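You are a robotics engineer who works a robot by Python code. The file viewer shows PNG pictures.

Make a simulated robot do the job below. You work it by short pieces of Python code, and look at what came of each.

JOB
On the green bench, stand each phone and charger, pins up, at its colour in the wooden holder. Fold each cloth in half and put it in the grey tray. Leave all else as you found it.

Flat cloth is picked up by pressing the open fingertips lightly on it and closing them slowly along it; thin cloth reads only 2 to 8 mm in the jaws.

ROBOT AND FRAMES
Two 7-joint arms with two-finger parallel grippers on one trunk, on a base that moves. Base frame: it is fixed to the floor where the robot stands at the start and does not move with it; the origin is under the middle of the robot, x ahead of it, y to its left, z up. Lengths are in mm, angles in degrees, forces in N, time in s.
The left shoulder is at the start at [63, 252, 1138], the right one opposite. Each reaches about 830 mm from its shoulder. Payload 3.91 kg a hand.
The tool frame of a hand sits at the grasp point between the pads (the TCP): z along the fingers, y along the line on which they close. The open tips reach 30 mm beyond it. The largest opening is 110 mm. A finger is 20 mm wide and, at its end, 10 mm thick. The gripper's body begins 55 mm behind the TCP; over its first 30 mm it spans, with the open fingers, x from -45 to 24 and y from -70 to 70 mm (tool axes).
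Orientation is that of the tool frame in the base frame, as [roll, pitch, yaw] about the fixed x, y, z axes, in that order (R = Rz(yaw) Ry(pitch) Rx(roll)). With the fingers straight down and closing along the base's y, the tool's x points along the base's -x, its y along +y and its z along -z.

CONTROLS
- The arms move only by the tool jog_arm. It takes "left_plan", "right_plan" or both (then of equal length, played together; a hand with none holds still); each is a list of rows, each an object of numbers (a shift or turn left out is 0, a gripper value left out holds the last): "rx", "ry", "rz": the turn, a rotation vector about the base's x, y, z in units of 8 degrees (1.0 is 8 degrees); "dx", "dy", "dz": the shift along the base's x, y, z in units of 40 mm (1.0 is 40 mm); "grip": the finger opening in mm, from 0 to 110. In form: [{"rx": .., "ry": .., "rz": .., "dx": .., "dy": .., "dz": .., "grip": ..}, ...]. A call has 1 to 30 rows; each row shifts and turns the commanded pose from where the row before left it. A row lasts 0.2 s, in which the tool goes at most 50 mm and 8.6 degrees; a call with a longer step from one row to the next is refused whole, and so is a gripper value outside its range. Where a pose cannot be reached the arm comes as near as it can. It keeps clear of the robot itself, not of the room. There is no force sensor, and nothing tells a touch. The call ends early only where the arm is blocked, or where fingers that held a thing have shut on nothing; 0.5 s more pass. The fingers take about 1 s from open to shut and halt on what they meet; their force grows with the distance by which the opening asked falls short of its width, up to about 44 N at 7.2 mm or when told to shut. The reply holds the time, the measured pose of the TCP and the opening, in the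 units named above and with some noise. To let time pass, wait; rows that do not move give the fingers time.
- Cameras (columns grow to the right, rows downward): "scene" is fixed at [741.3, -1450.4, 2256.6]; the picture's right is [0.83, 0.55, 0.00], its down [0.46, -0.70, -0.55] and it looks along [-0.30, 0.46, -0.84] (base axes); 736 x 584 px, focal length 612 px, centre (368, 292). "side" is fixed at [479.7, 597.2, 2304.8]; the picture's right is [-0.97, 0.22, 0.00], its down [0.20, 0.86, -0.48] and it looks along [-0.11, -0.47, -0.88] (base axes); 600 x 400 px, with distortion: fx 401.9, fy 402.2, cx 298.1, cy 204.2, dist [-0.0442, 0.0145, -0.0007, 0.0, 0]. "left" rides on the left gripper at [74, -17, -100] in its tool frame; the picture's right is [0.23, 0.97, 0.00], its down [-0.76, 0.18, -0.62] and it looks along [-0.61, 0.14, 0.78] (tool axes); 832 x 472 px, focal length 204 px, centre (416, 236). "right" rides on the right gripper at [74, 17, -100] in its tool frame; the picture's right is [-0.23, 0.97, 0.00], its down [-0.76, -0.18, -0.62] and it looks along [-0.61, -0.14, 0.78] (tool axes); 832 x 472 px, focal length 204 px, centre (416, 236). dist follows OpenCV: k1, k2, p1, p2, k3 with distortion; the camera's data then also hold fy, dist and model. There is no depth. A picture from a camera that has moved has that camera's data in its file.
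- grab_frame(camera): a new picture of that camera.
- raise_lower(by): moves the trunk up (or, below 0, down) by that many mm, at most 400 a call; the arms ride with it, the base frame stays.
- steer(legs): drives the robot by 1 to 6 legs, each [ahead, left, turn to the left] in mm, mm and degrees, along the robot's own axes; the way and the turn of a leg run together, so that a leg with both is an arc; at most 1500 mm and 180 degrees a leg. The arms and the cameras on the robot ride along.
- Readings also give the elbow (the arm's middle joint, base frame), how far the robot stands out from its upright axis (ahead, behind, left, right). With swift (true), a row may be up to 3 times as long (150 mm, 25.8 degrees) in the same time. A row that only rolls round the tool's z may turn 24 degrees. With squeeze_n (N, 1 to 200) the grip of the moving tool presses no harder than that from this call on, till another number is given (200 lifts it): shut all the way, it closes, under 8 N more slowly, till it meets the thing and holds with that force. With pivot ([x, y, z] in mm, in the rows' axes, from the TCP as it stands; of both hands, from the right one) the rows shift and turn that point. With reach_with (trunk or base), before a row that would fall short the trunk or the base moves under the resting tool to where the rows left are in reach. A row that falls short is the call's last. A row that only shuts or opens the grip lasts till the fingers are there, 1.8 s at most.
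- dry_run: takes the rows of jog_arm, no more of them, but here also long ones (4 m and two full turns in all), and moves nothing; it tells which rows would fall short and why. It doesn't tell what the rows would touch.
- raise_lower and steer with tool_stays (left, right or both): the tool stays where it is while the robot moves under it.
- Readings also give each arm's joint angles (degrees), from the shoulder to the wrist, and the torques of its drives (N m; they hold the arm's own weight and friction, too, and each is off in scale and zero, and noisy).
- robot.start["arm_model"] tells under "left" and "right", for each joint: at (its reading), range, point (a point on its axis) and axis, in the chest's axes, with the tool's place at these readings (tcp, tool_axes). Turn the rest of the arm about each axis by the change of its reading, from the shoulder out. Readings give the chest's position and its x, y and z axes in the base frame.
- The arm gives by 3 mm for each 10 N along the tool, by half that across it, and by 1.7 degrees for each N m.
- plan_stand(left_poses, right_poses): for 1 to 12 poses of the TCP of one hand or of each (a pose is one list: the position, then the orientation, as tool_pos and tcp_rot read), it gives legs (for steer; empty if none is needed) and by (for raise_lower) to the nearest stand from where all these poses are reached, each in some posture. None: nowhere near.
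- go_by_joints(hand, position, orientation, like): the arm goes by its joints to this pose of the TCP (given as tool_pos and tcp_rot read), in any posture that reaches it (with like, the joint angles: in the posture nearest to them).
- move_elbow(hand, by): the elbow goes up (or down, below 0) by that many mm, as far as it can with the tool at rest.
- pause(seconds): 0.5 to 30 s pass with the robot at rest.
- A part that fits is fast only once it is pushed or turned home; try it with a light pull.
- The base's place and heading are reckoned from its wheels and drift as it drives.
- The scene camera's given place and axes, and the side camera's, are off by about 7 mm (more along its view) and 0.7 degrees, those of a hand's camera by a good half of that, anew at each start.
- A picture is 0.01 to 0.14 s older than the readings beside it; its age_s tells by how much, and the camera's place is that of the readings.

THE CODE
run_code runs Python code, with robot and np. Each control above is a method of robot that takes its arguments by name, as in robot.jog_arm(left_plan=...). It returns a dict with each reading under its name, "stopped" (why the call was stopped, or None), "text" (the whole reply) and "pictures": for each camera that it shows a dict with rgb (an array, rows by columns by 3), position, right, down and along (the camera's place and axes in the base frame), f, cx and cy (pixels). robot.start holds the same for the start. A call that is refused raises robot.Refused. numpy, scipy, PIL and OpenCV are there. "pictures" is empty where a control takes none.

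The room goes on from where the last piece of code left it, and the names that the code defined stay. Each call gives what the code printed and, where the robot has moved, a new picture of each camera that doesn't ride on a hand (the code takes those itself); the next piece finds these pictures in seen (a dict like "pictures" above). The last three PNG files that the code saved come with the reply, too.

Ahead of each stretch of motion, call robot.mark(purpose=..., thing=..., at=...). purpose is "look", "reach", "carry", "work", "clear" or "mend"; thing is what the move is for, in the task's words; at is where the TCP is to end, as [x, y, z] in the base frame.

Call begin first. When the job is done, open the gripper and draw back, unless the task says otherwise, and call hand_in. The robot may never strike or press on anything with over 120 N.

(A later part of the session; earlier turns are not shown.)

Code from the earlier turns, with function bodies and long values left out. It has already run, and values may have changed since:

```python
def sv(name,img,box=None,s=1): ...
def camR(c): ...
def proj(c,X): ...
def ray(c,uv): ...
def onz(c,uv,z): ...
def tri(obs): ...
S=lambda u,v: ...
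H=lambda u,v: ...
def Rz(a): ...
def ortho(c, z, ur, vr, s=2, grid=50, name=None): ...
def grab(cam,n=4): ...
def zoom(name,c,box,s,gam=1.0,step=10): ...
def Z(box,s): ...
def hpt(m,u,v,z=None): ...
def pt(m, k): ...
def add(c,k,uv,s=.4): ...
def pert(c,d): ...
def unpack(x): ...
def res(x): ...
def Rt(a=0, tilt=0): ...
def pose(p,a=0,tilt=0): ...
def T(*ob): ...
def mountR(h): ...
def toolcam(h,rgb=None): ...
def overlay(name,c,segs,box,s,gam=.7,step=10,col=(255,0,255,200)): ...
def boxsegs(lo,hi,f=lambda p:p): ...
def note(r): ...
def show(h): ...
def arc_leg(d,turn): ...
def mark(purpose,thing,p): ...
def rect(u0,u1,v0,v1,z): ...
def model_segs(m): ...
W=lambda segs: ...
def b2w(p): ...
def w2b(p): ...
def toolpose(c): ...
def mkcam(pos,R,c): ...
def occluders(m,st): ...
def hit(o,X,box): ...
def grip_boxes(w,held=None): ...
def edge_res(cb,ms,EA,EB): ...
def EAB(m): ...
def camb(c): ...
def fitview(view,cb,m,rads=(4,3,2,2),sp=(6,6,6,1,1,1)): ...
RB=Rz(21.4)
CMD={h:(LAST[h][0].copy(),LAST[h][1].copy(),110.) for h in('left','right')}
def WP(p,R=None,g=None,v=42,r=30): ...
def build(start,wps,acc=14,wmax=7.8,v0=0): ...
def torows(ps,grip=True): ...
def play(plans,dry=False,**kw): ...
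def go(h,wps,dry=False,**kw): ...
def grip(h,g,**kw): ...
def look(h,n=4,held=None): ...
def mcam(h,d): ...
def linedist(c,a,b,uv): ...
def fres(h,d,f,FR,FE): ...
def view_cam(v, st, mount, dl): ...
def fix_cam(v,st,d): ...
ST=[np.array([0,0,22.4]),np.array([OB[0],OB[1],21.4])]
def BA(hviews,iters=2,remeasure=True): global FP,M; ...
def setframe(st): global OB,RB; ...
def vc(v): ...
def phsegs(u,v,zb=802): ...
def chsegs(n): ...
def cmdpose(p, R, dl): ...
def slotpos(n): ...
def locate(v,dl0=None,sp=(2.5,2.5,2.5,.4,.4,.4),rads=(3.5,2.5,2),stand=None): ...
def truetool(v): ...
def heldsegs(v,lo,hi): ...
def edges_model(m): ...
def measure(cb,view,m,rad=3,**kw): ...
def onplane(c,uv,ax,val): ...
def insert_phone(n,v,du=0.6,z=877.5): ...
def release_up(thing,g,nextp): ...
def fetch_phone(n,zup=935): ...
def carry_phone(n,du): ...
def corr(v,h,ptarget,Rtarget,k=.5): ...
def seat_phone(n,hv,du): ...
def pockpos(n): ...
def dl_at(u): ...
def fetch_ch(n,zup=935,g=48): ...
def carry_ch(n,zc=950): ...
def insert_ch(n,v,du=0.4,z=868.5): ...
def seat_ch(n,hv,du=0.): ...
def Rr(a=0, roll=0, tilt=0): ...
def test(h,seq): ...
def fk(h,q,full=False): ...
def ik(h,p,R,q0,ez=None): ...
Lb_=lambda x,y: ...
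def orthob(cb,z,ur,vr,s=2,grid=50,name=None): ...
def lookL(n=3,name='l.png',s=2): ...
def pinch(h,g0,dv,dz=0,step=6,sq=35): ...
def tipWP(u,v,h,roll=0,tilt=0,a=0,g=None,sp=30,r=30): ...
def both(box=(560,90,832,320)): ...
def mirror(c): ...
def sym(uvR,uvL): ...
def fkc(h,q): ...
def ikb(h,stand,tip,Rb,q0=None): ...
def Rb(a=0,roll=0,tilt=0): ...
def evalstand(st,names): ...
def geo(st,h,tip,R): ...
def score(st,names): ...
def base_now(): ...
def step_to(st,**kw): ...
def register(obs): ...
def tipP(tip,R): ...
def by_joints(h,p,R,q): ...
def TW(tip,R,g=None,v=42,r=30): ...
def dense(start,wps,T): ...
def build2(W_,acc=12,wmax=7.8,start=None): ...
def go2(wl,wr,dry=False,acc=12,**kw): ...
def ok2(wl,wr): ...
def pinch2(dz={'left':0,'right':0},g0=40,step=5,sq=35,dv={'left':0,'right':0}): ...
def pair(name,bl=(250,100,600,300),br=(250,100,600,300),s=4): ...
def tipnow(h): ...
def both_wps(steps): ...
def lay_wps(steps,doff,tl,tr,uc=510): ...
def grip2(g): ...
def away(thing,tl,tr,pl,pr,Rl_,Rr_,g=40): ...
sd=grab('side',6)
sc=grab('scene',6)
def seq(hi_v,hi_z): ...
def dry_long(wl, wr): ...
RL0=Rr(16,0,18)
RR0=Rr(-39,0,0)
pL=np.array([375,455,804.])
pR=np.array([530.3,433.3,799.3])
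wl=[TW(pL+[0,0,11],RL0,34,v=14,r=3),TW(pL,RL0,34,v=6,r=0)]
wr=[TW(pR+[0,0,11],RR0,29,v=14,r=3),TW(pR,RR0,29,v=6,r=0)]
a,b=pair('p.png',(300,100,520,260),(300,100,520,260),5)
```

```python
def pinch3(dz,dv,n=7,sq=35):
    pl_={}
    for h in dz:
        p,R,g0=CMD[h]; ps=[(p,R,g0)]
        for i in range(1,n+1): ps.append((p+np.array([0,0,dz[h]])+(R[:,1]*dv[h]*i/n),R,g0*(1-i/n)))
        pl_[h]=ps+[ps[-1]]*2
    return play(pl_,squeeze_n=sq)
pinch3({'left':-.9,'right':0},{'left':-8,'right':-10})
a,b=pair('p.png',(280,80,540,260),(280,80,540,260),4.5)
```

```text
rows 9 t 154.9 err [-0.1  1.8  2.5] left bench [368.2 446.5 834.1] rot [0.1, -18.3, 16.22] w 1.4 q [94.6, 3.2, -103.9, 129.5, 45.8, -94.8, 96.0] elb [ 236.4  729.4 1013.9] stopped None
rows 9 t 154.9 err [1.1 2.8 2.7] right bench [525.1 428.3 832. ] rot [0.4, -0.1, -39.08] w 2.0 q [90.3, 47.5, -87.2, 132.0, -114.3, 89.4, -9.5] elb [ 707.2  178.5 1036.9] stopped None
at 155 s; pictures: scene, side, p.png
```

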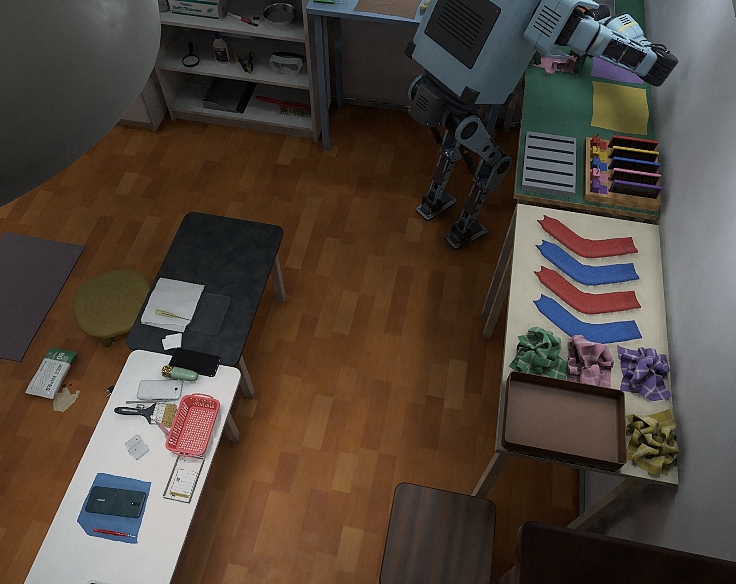

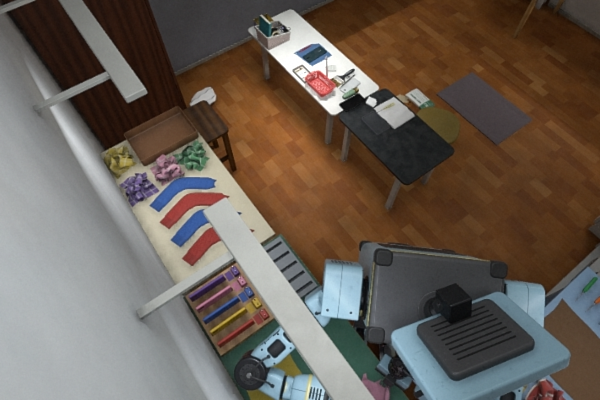

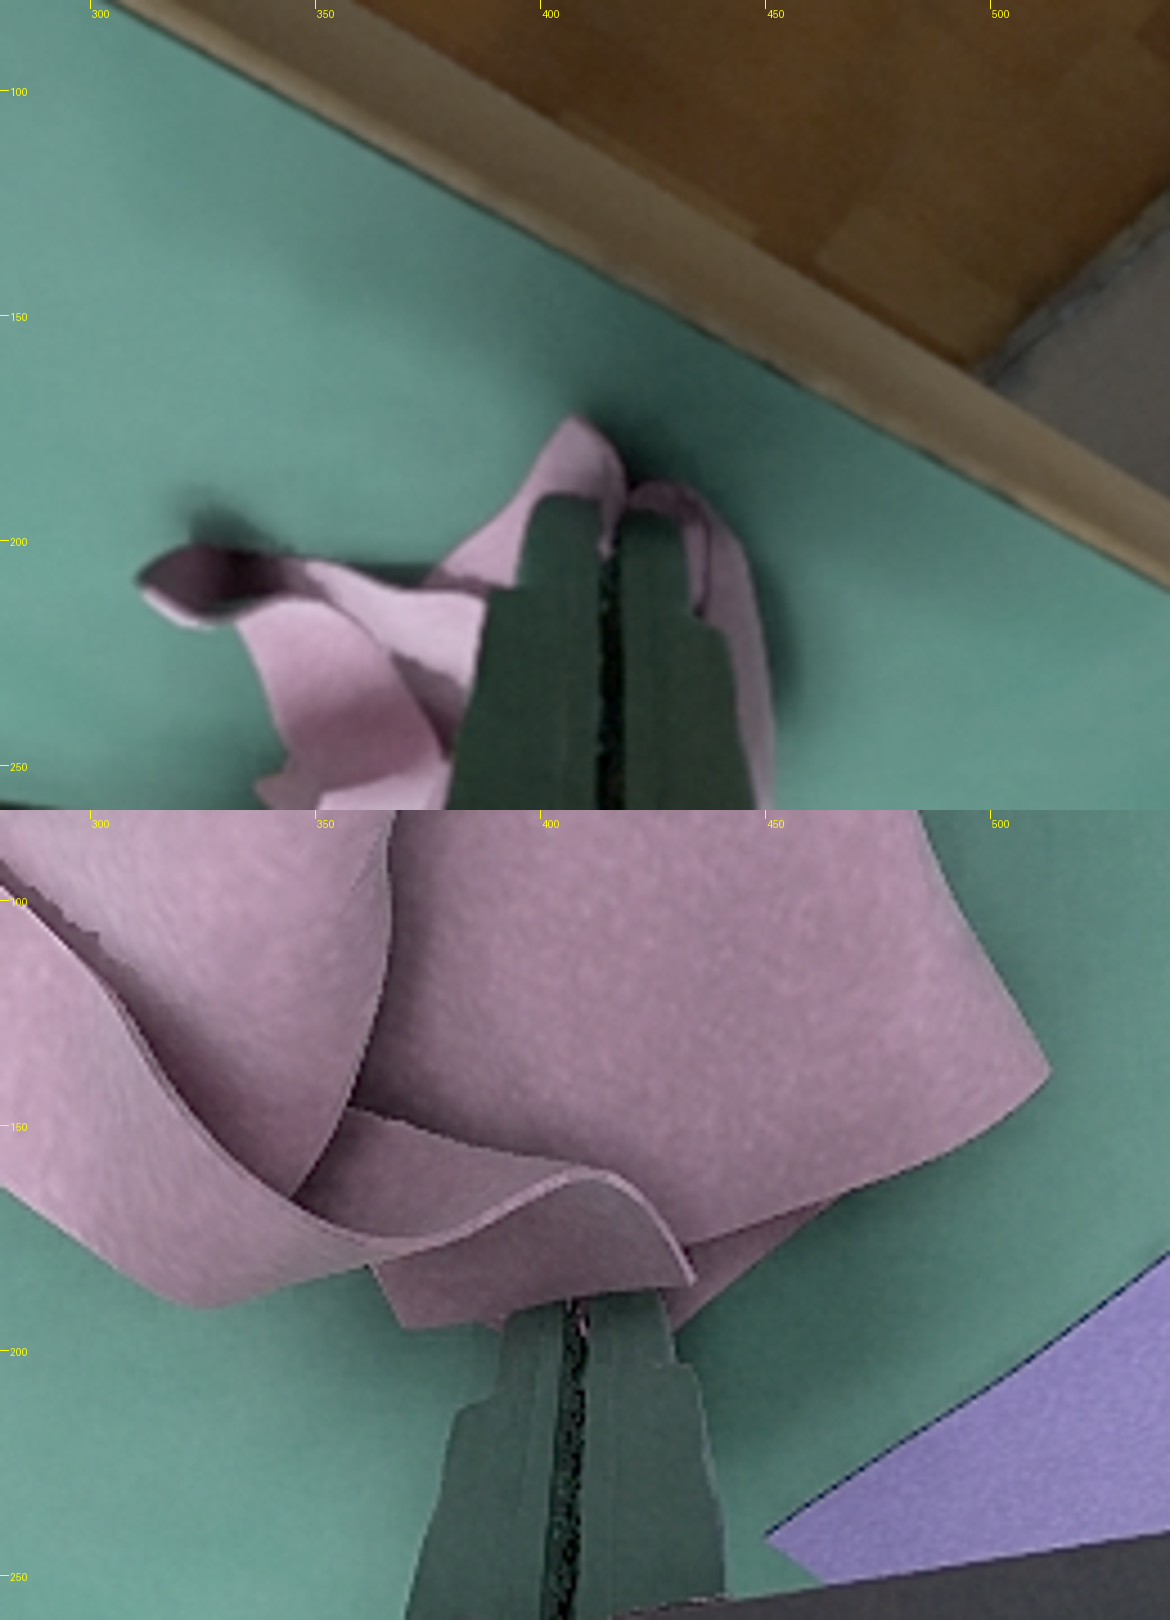

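```python
tL,tR=tipnow('left'),tipnow('right'); print(tL,tR)
def two(steps,Rl_=None,Rr__=None,base=None):
    b=base or (tipnow('left'),tipnow('right')); Rl_=CMD['left'][1] if Rl_ is None else Rl_; Rr__=CMD['right'][1] if Rr__ is None else Rr__
    return [TW(b[0]+np.array(s[0]),Rl_,v=s[1],r=s[2]) for s in steps],[TW(b[1]+np.array(s[0]),Rr__,v=s[1],r=s[2]) for s in steps]
wl,wr=two([([0,0,60],20,30),([0,40,200],30,80),([3,190,268],30,0)])
assert ok2(wl,wr)
mark('mend','pink cloth',w2b(wr[-1]['p'])); go2(wl,wr,acc=7)
a=lookL(1,'l.png'); b=look('right',1); sv('r.png',b['rgb'],None,2)
```

```text
[377.2 447.3 803.1] [524.  425.5 799.3]
every row is in reach
rows 17 t 158.6 err [ 0.4 -0.2 -0.3] left bench [ 371.7  634.5 1099.3] rot [0.0, -18.2, 16.02] w 1.4 q [122.8, 31.8, -69.6, 126.5, 92.5, -97.8, 63.6] elb [ 108.4  828.8 1189. ] stopped None
rows 17 t 158.6 err [-0.4 -0.   0.1] right bench [ 526.6  615.5 1097.4] rot [-0.2, 0.0, -38.98] w 2.0 q [128.2, 18.5, -81.1, 91.4, -77.8, 102.3, -18.6] elb [ 662.4  347.6 1215.9] stopped None
at 160 s; pictures: scene, side, l.png, r.png
```

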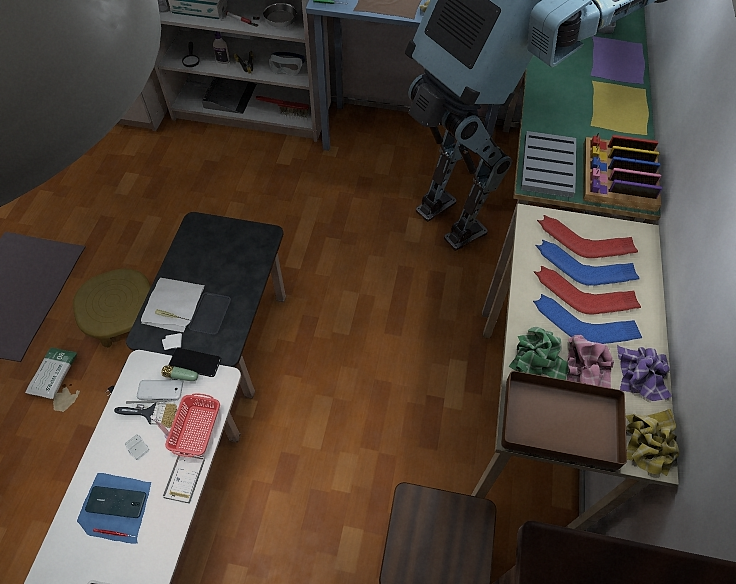

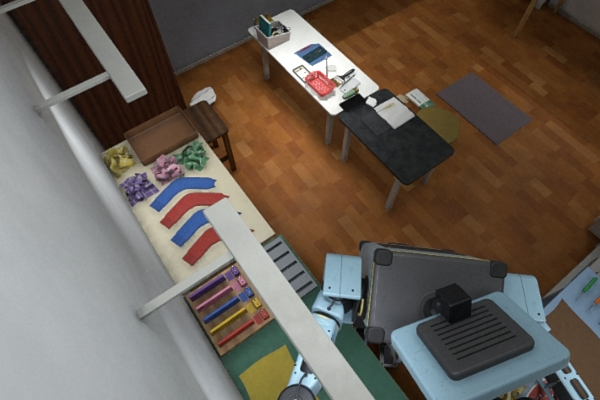

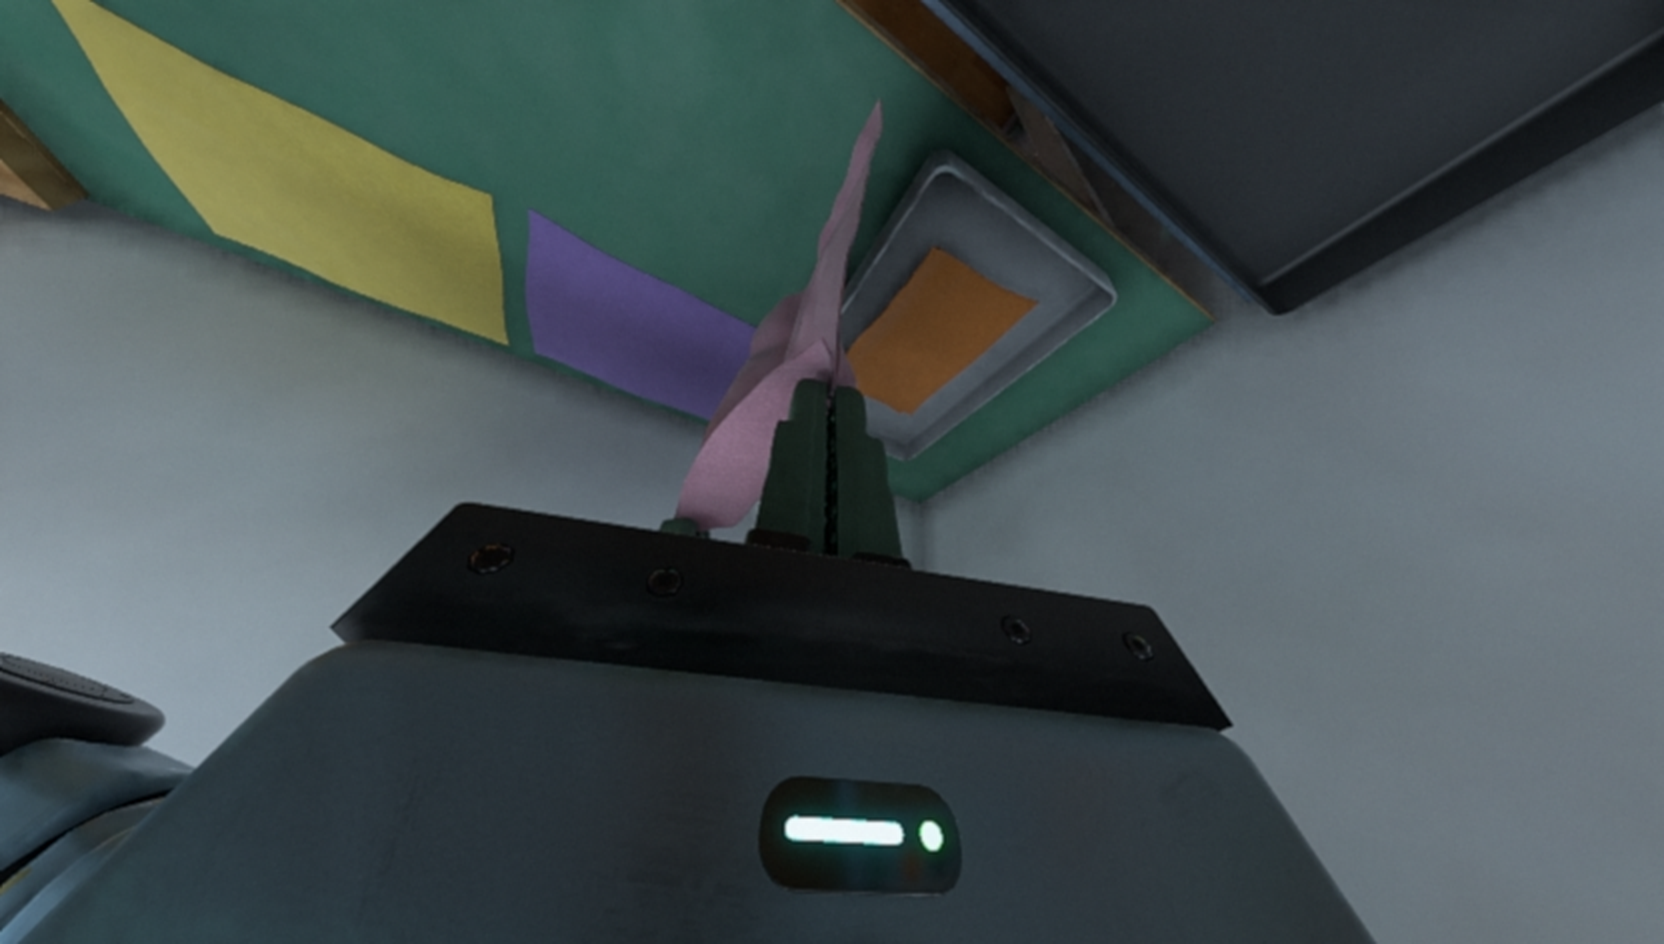

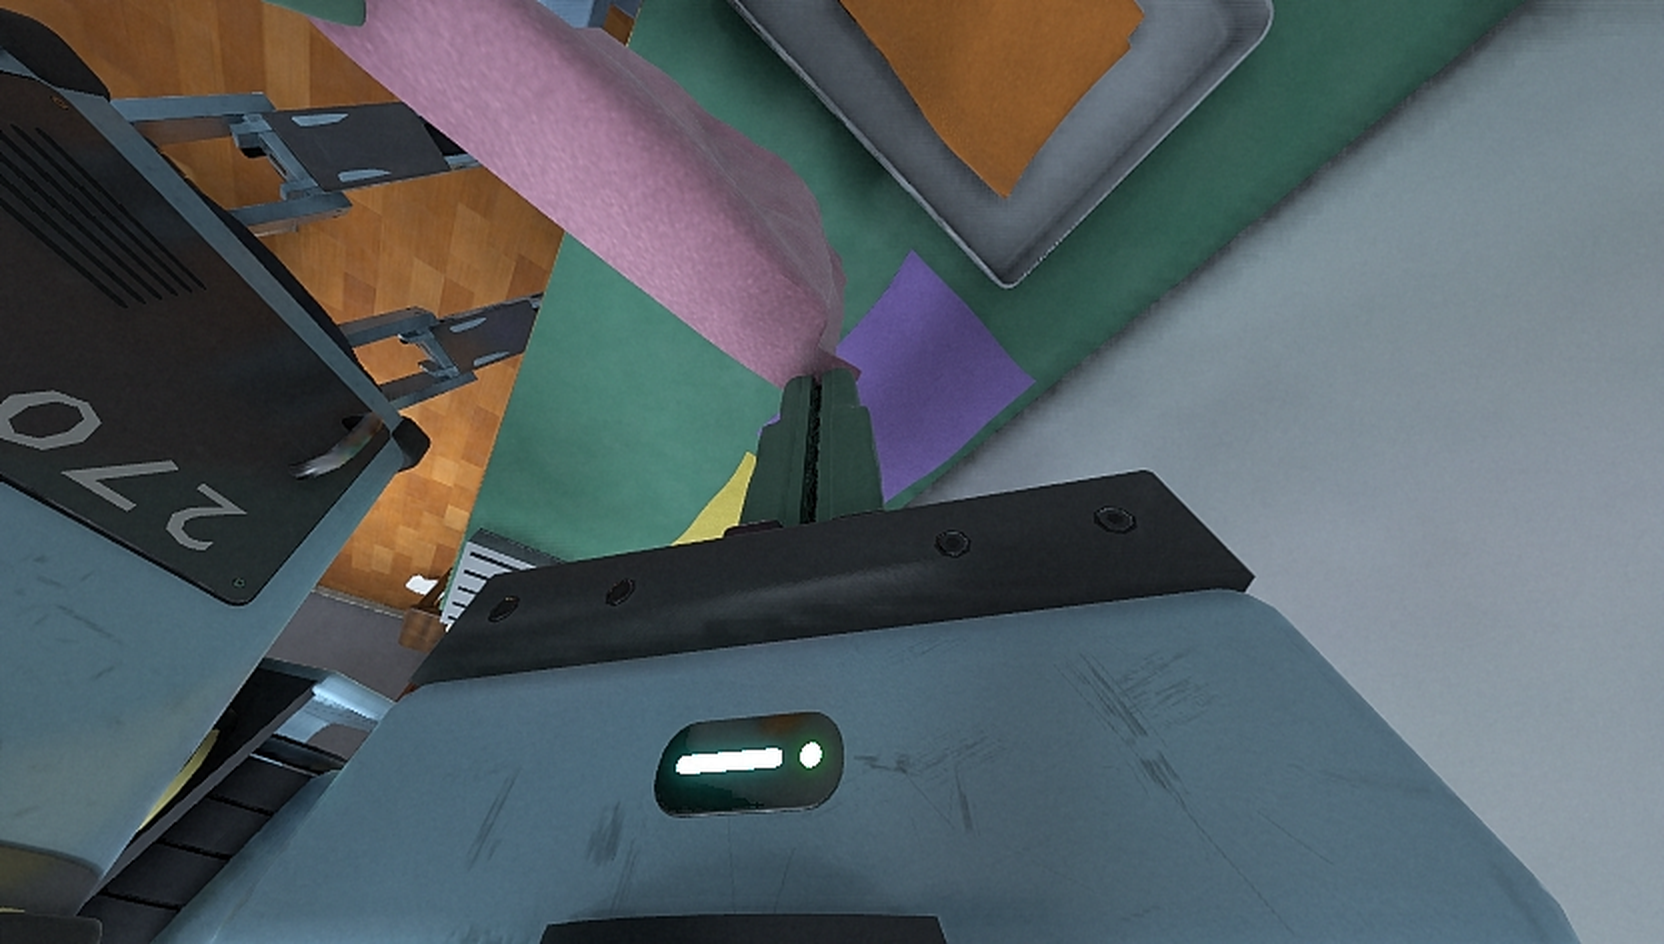

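```python
wl,wr=two([([0,10,-26],20,20),([0,-22,-62],24,30),([1,-150,-200],26,40),([2,-194,-252],16,15),([2,-206,-262.5],8,0)])
assert ok2(wl,wr)
mark('mend','pink cloth',w2b(wr[-1]['p'])); go2(wl,wr,acc=7)
a=lookL(2,'l.png'); a['stand']=len(ST)-1; b=look('right',2); b['stand']=len(ST)-1; b['dl']=np.zeros(6); sv('r.png',b['rgb'],None,2)
orthob(vc(b),801,(320,620),(370,690),3,50,name='or.png');
```

```text
every row is in reach
rows 19 t 164.4 err [ 0.7 -0.7  1.6] left bench [374.  428.  838.7] rot [0.2, -18.4, 16.02] w 1.4 q [96.4, -1.0, -104.7, 127.7, 47.7, -94.5, 98.9] elb [ 256.5  713.5 1025. ] stopped None
rows 19 t 164.4 err [ 0.3 -0.2  0. ] right bench [529.3 409.3 834.8] rot [-0.2, 0.0, -39.08] w 2.0 q [102.3, 50.3, -101.0, 134.4, -111.4, 81.2, -7.1] elb [ 719.4  173.3 1082.9] stopped None
at 164 s; pictures: scene, side, l.png, r.png, or.png
```

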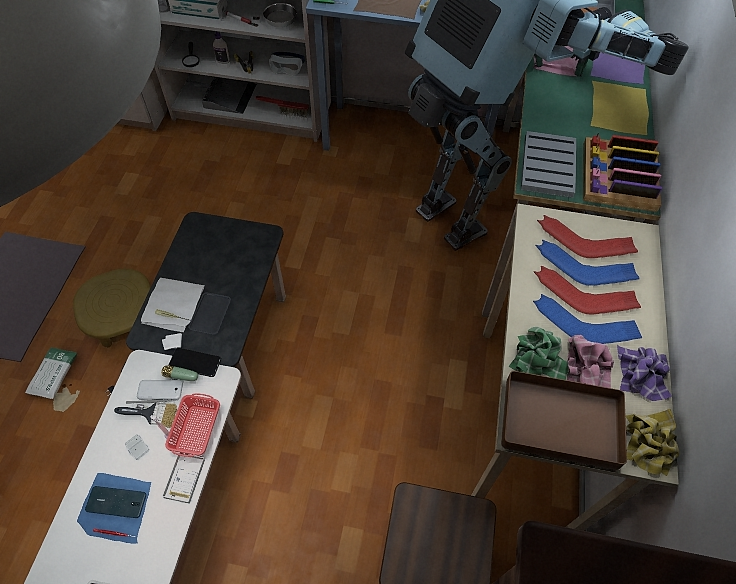

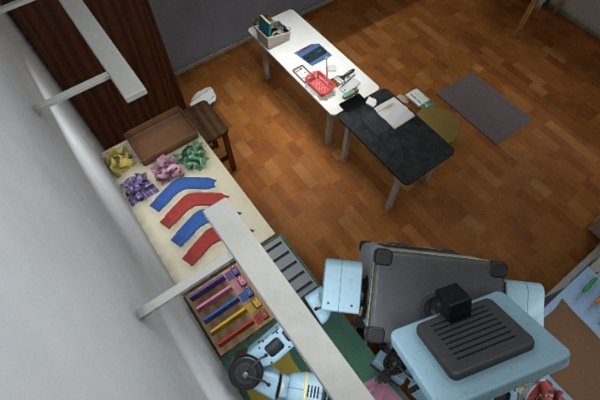

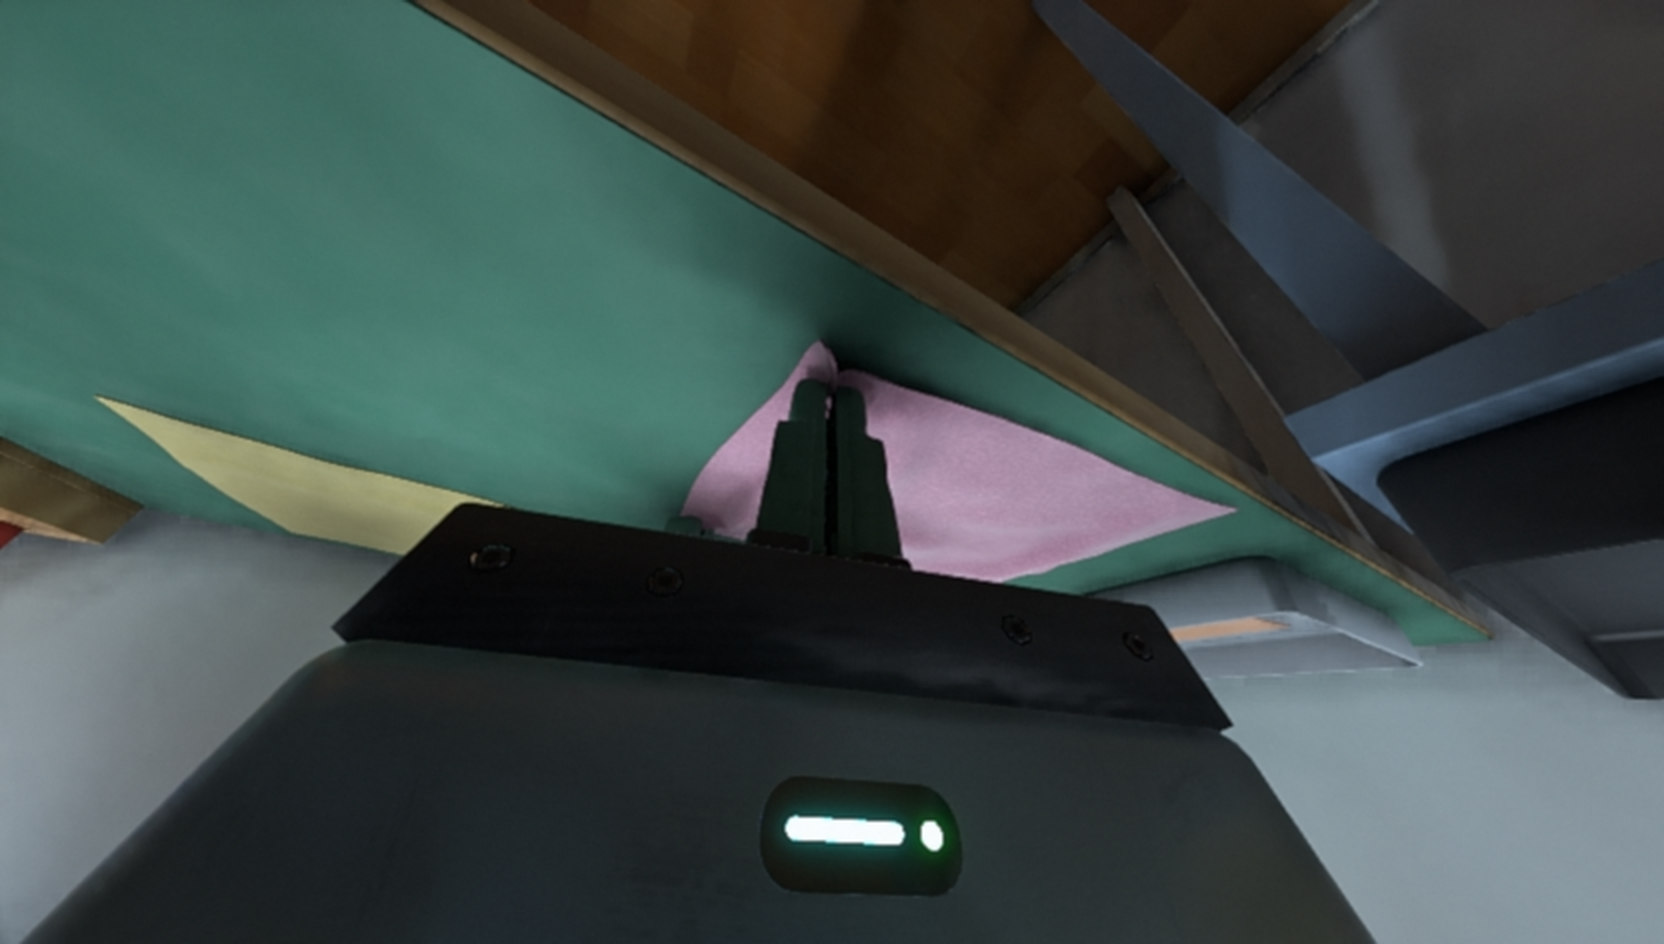

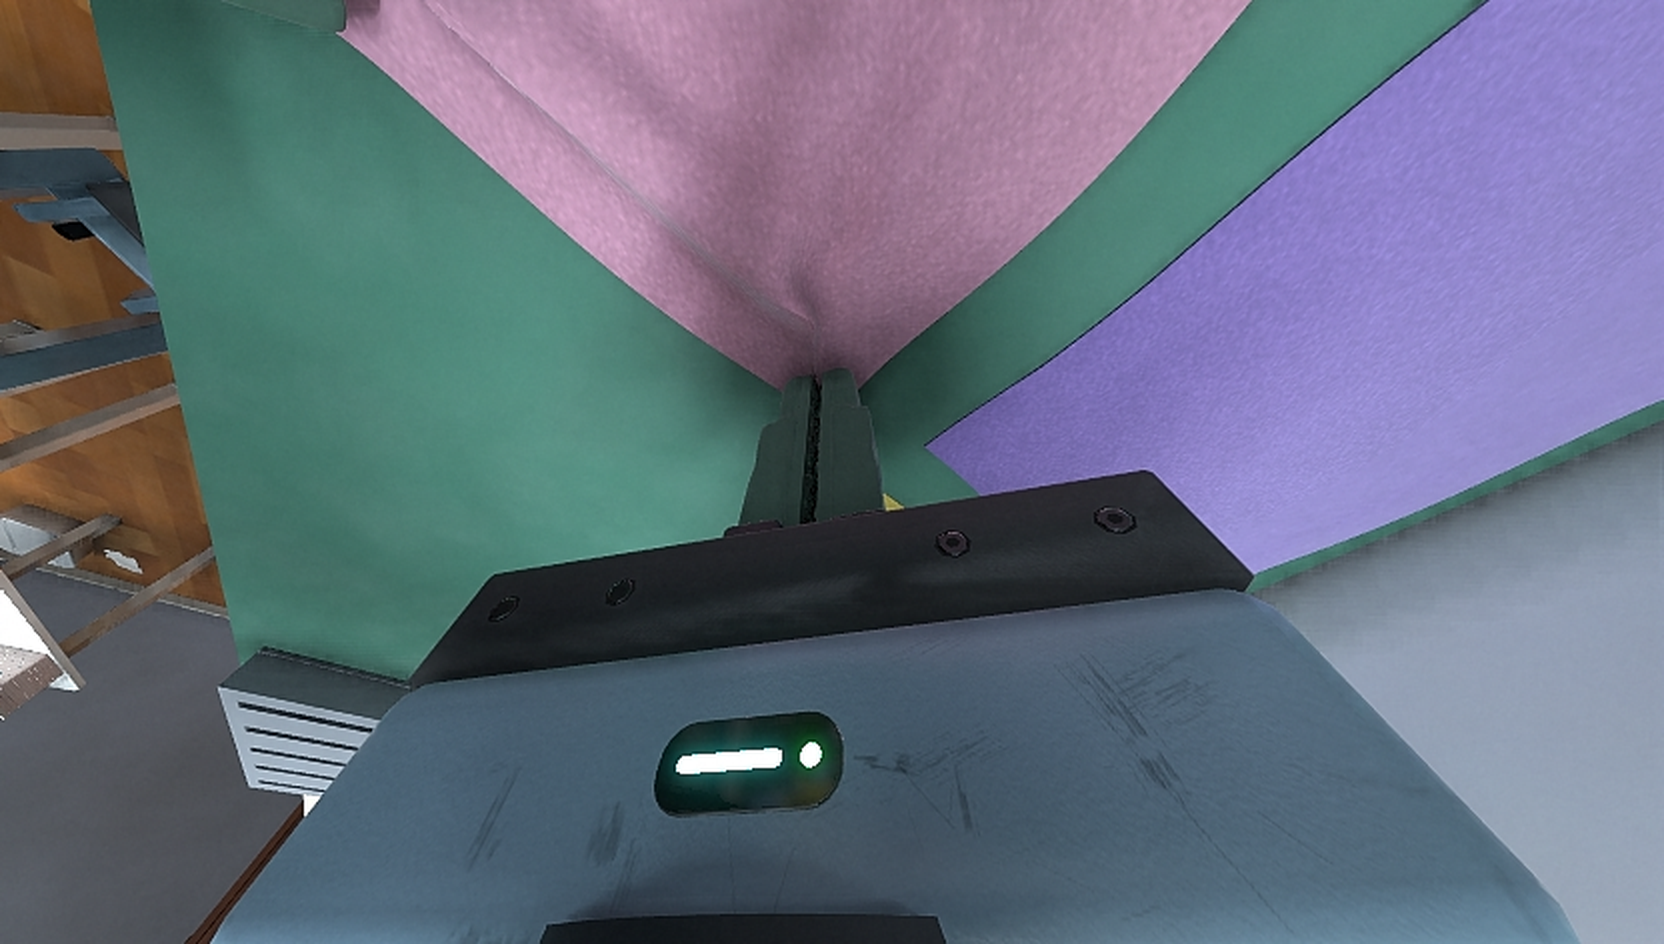

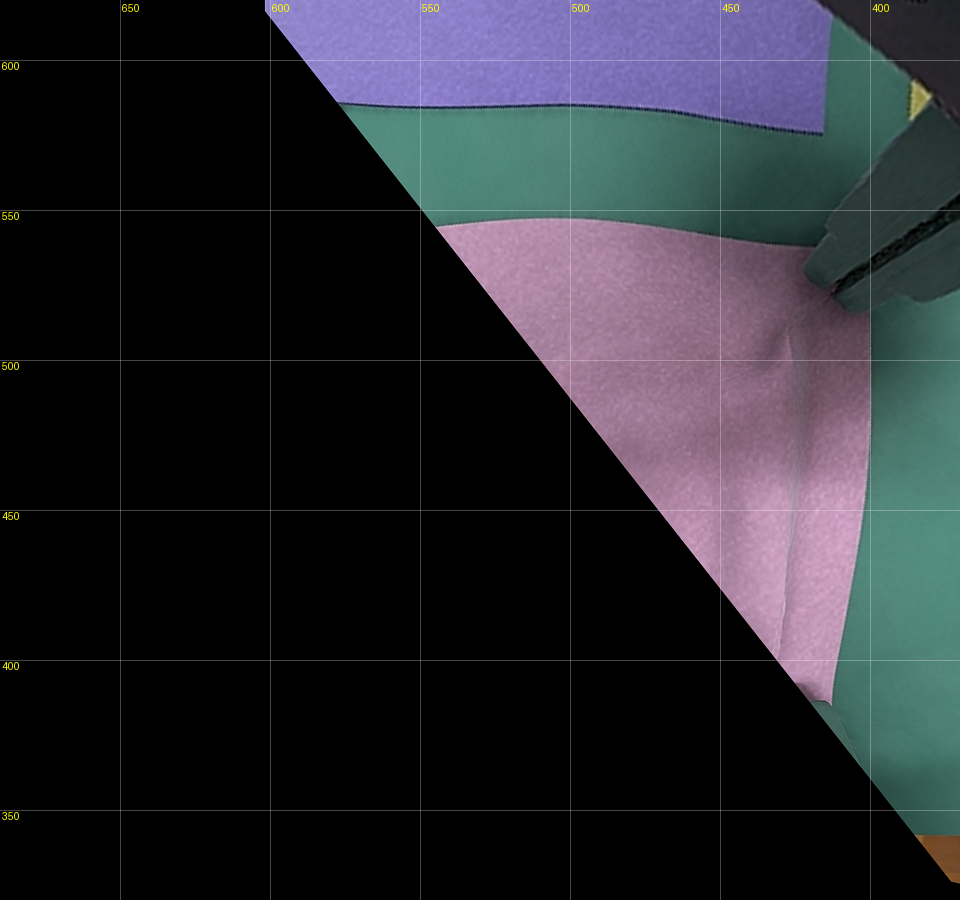

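```python
print(onz(vc(a),H(1237,511),801))
bL,bR=tipnow('left'),tipnow('right')
wl=[TW(bL+[0,-8,3],RL0,24,v=4,r=2),TW(bL+[0,-10,35],RL0,34,v=20,r=20),TW([388,520,890],Rr(0,0,18),40,v=34,r=0)]
wr=[TW(bR+[0,-8,3],RR0,24,v=4,r=2),TW(bR+[0,-10,35],RR0,34,v=20,r=20),TW([530,512,886],Rr(),40,v=34,r=0)]
assert ok2(wl,wr)
mark('reach','pink cloth',w2b(wr[-1]['p'])); go2(wl,wr)
def both(n=3):
    a=lookL(n,'l.png'); a['stand']=len(ST)-1; b=look('right',n); b['stand']=len(ST)-1; b['dl']=np.zeros(6); sv('r.png',b['rgb'],None,2); return a,b
vl,vr=both()
orthob(vc(vl),801,(320,620),(370,690),3,50,name='ol.png');
```

```text
[348.  641.4 801. ]
every row is in reach
rows 12 t 167.3 err [ 1.1 -0.2  0.1] left bench [379.9 519.8 918.6] rot [-0.2, -17.9, 0.32] w 38.6 q [107.3, 18.1, -92.3, 134.4, 63.7, -85.7, 69.6] elb [ 183.4  796.8 1091.9] stopped None
rows 12 t 167.3 err [-0.   0.2  0.3] right bench [530.  512.2 916.3] rot [0.0, 0.0, 0.12] w 40.6 q [113.5, 35.8, -93.8, 119.8, -94.5, 86.4, -48.6] elb [ 710.7  262.3 1128.2] stopped None
at 167 s; pictures: scene, side, l.png, r.png, ol.png
```

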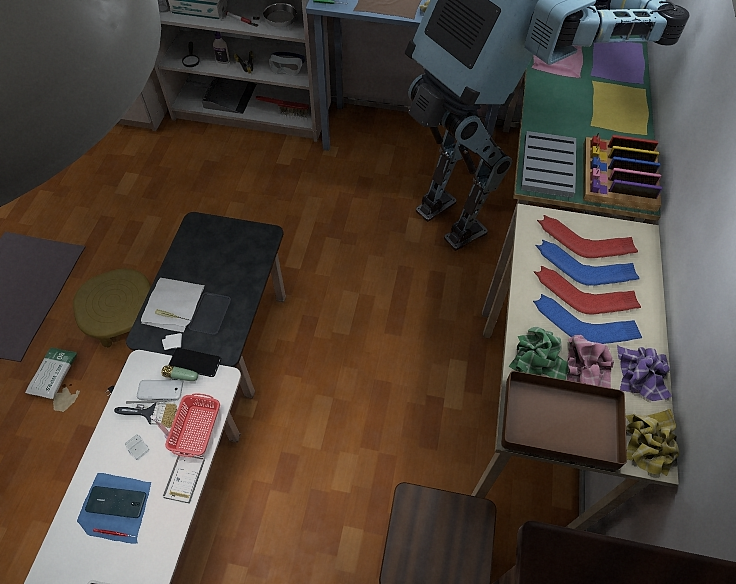

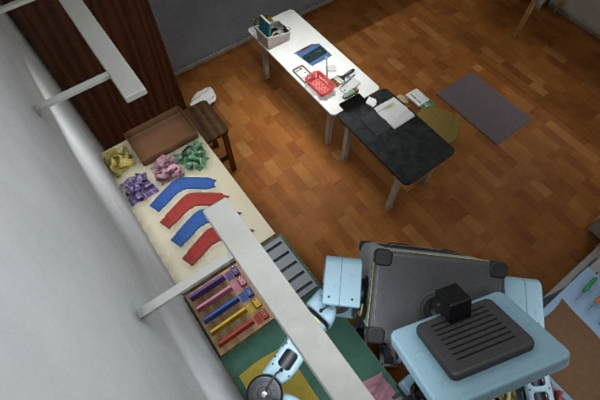

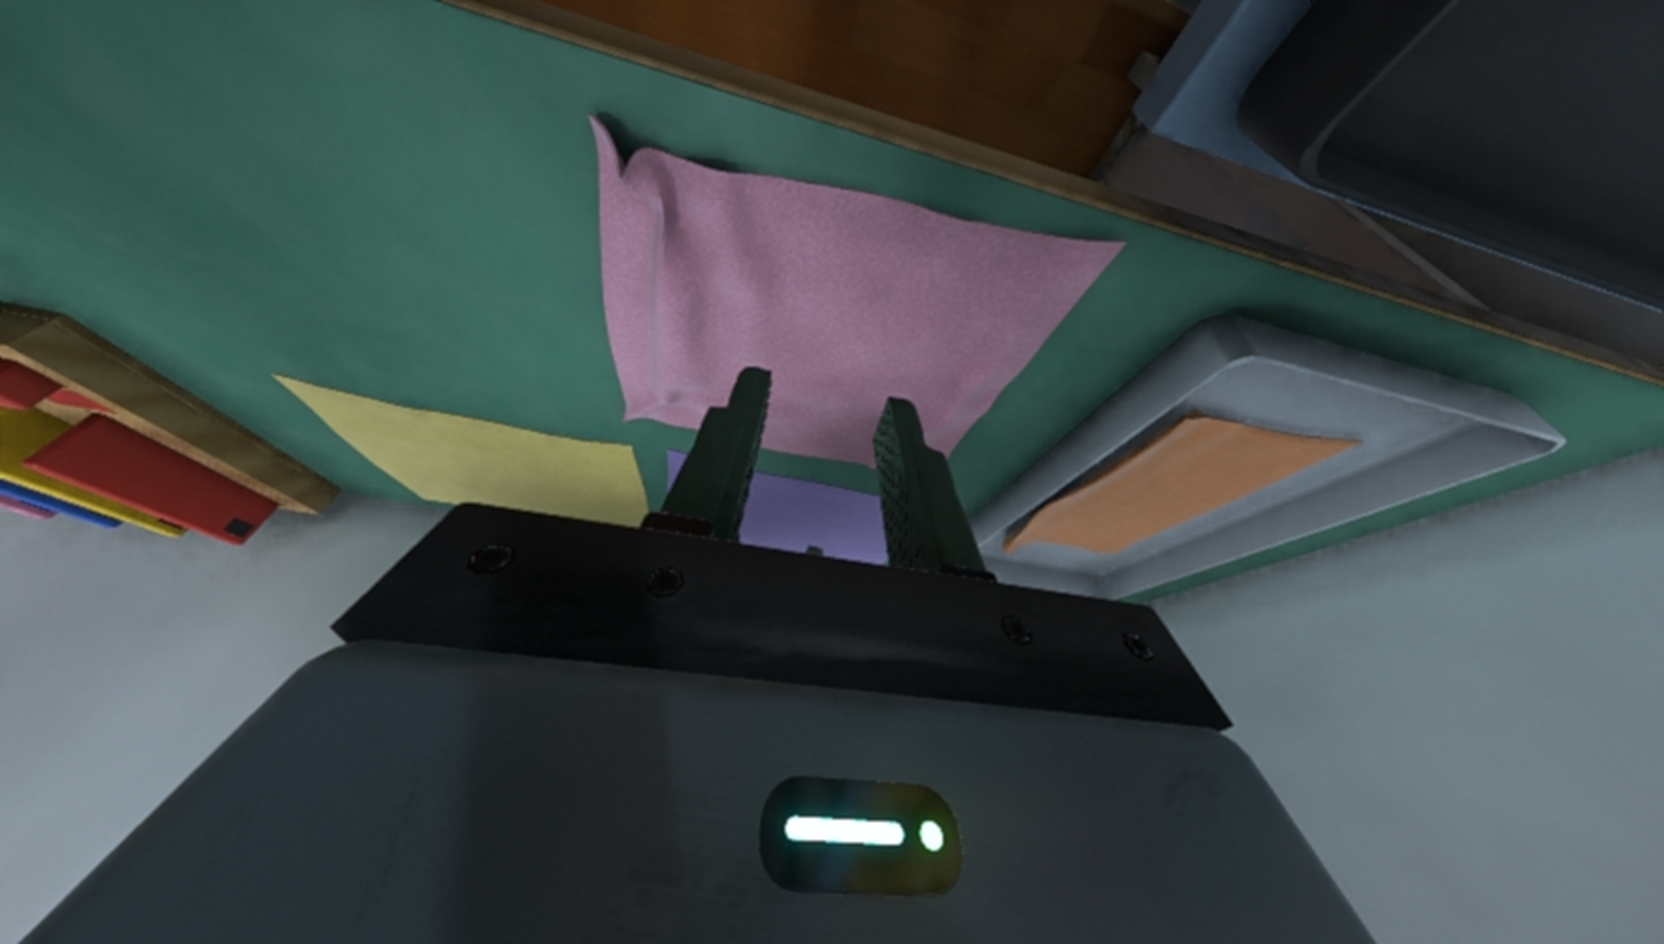

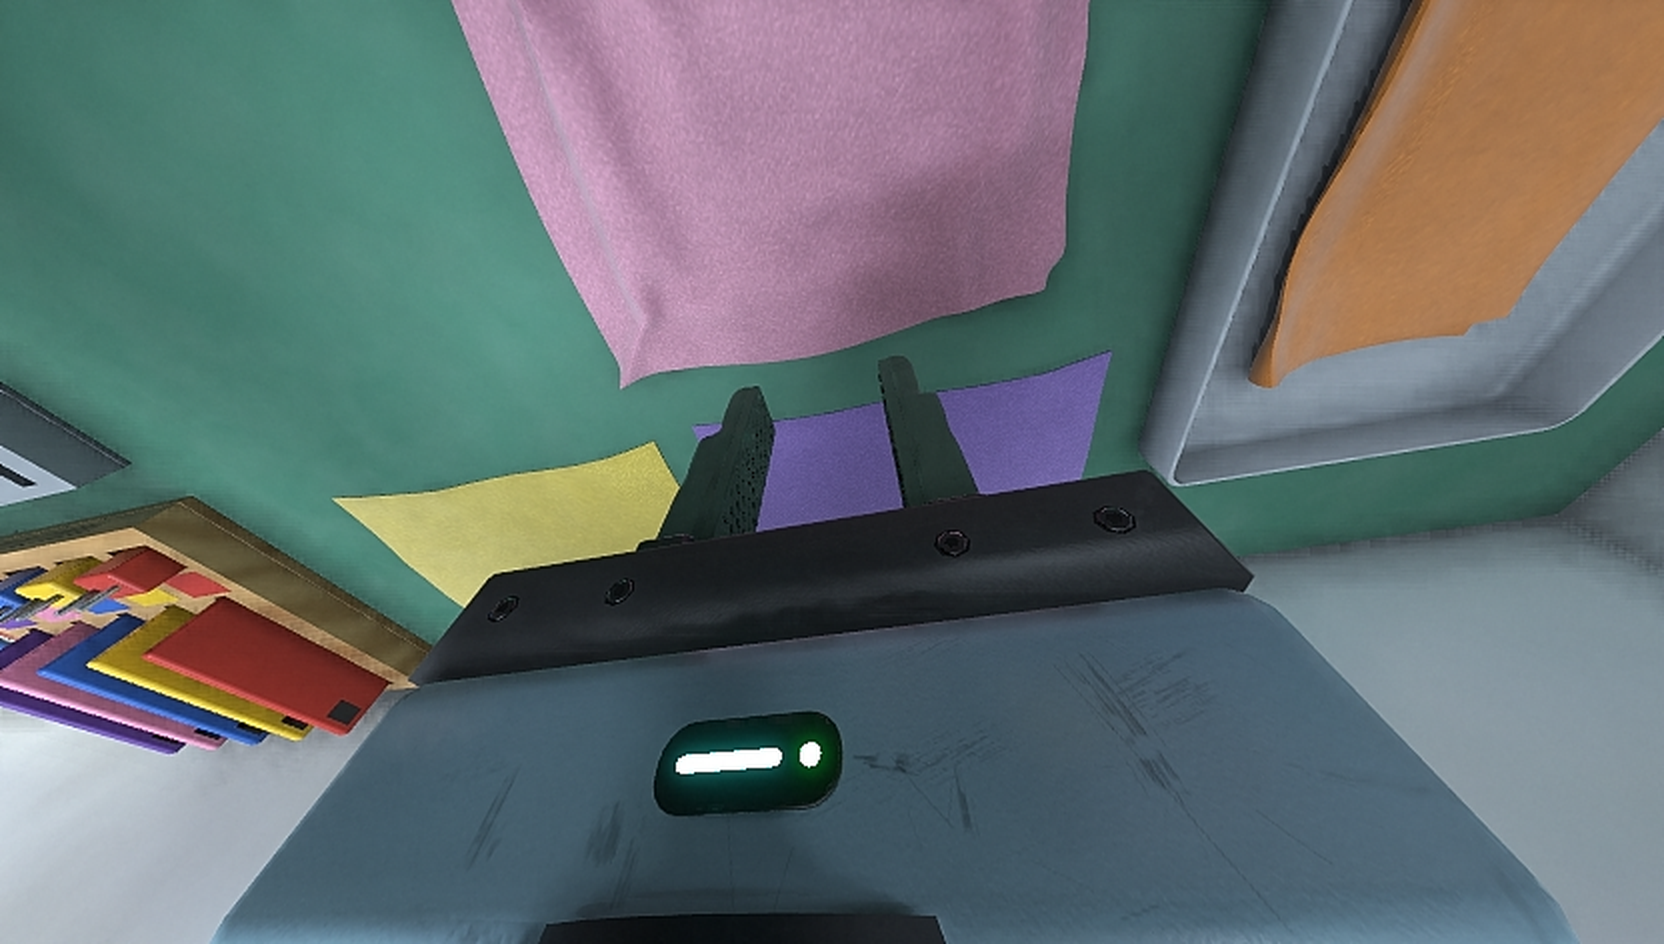

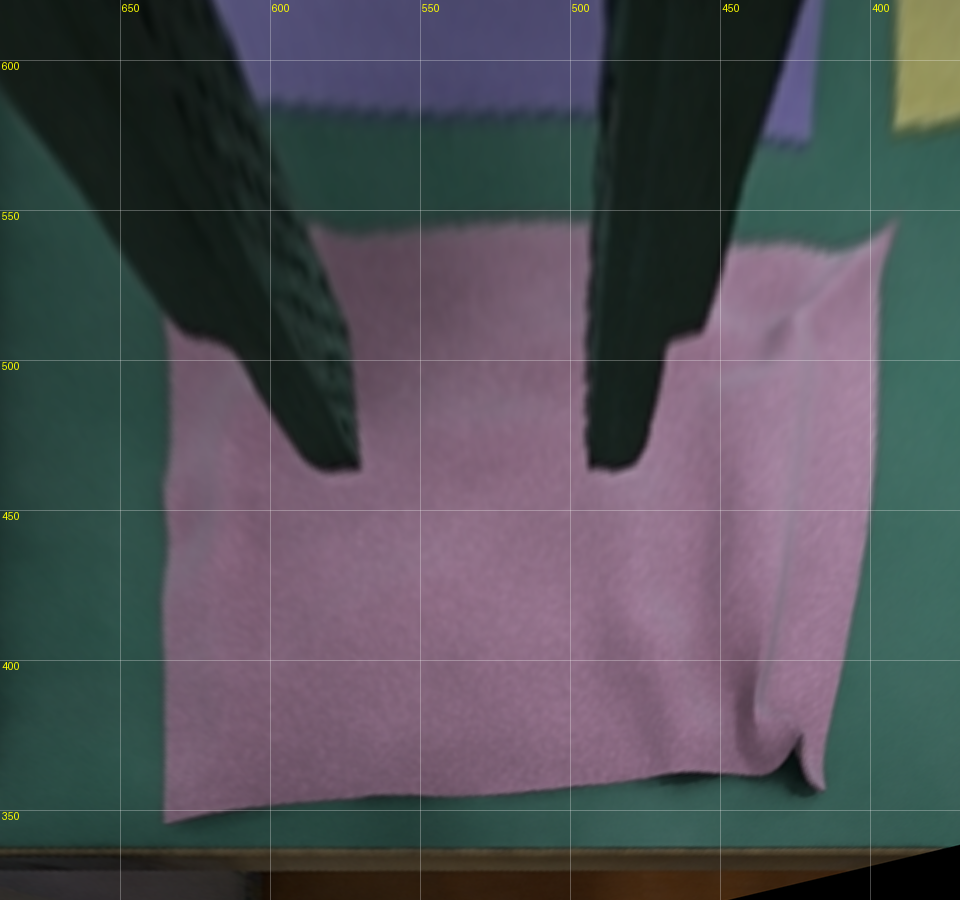

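```python
cl,cr=vc(vl),vc(vr)
for p in [(1045,288),(1065,245),(1068,170),(1088,5),(622,388),(560,255),(455,5),(830,351)]: print('R',p,onz(cr,H(*p),801))
for p in [(1127,242),(990,410),(589,115),(603,300),(624,420),(850,188)]: print('L',p,onz(cl,H(*p),801), onz(cl,H(*p),803))
print('tray rim R',onz(cr,H(1176,481),835),'L',onz(cl,H(1245,355),835),onz(cl,H(1563,441),835))
print('orange R',onz(cr,H(1270,386),808),onz(cr,H(1510,316),806),'L',onz(cl,H(1190,415),810),onz(cl,H(1362,441),806))
orthob(cr,801,(400,620),(370,690),3,50,name='or.png');
```

```text
R (1045, 288) [538.7 623.7 801. ]
R (1065, 245) [520.6 631.1 801. ]
R (1068, 170) [490.8 628.6 801. ]
R (1088, 5) [442.3 629.2 801. ]
R (622, 388) [541.9 387.  801. ]
R (560, 255) [472.1 395.2 801. ]
R (455, 5) [393.1 408.6 801. ]
R (830, 351) [546.8 510.8 801. ]
L (1127, 242) [345.5 635.3 801. ] [344.8 633.9 803. ]
L (990, 410) [455.8 636.4 801. ] [454. 635. 803.]
L (589, 115) [356.7 415.2 801. ] [355.9 416.2 803. ]
L (603, 300) [439.4 401.4 801. ] [437.7 402.5 803. ]
L (624, 420) [543.9 392.3 801. ] [541.1 393.5 803. ]
L (850, 188) [355.5 515.2 801. ] [354.7 515.1 803. ]
tray rim R [655.7 695.4 835. ] L [361.  696.4 835. ] [360.8 891.4 835. ]
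orange R [619.3 751.3 808. ] [603.8 857.4 806. ] L [416.8 742.7 810. ] [408.7 864.4 806. ]
at 167 s; pictures: or.png
```

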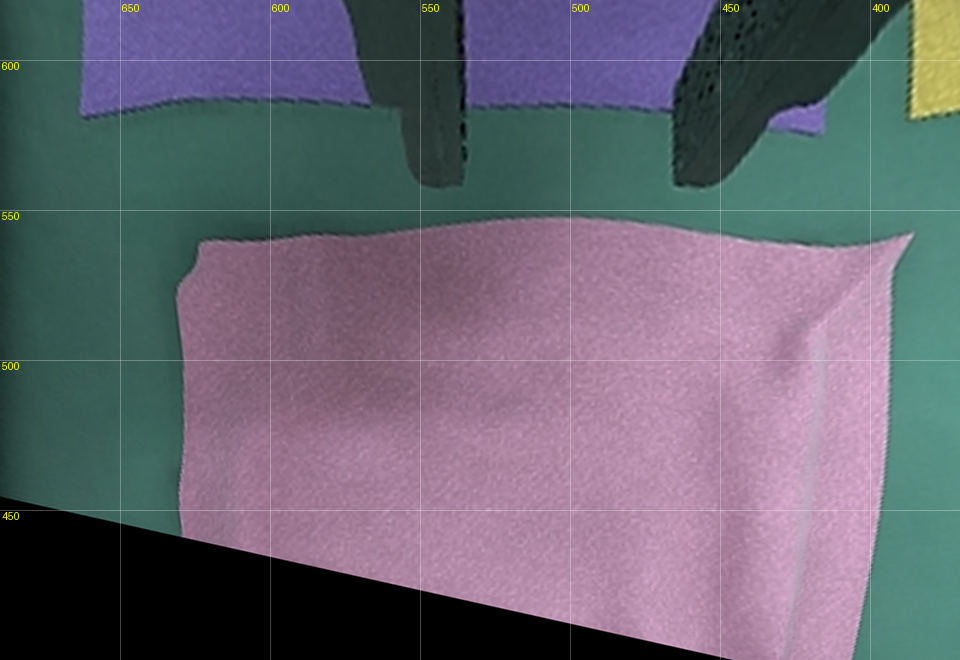

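```python
vr2=look('right',8); vl2=lookL(8,None)
zoom('z1.png',vr2,(440,0,580,170),7,0.8,50); zoom('z2.png',vl2,(440,100,580,250),7,0.8,50); zoom('z3.png',vr2,(220,0,380,210),6,0.8,50);
```

```text
at 167 s; pictures: z1.png, z2.png, z3.png
```

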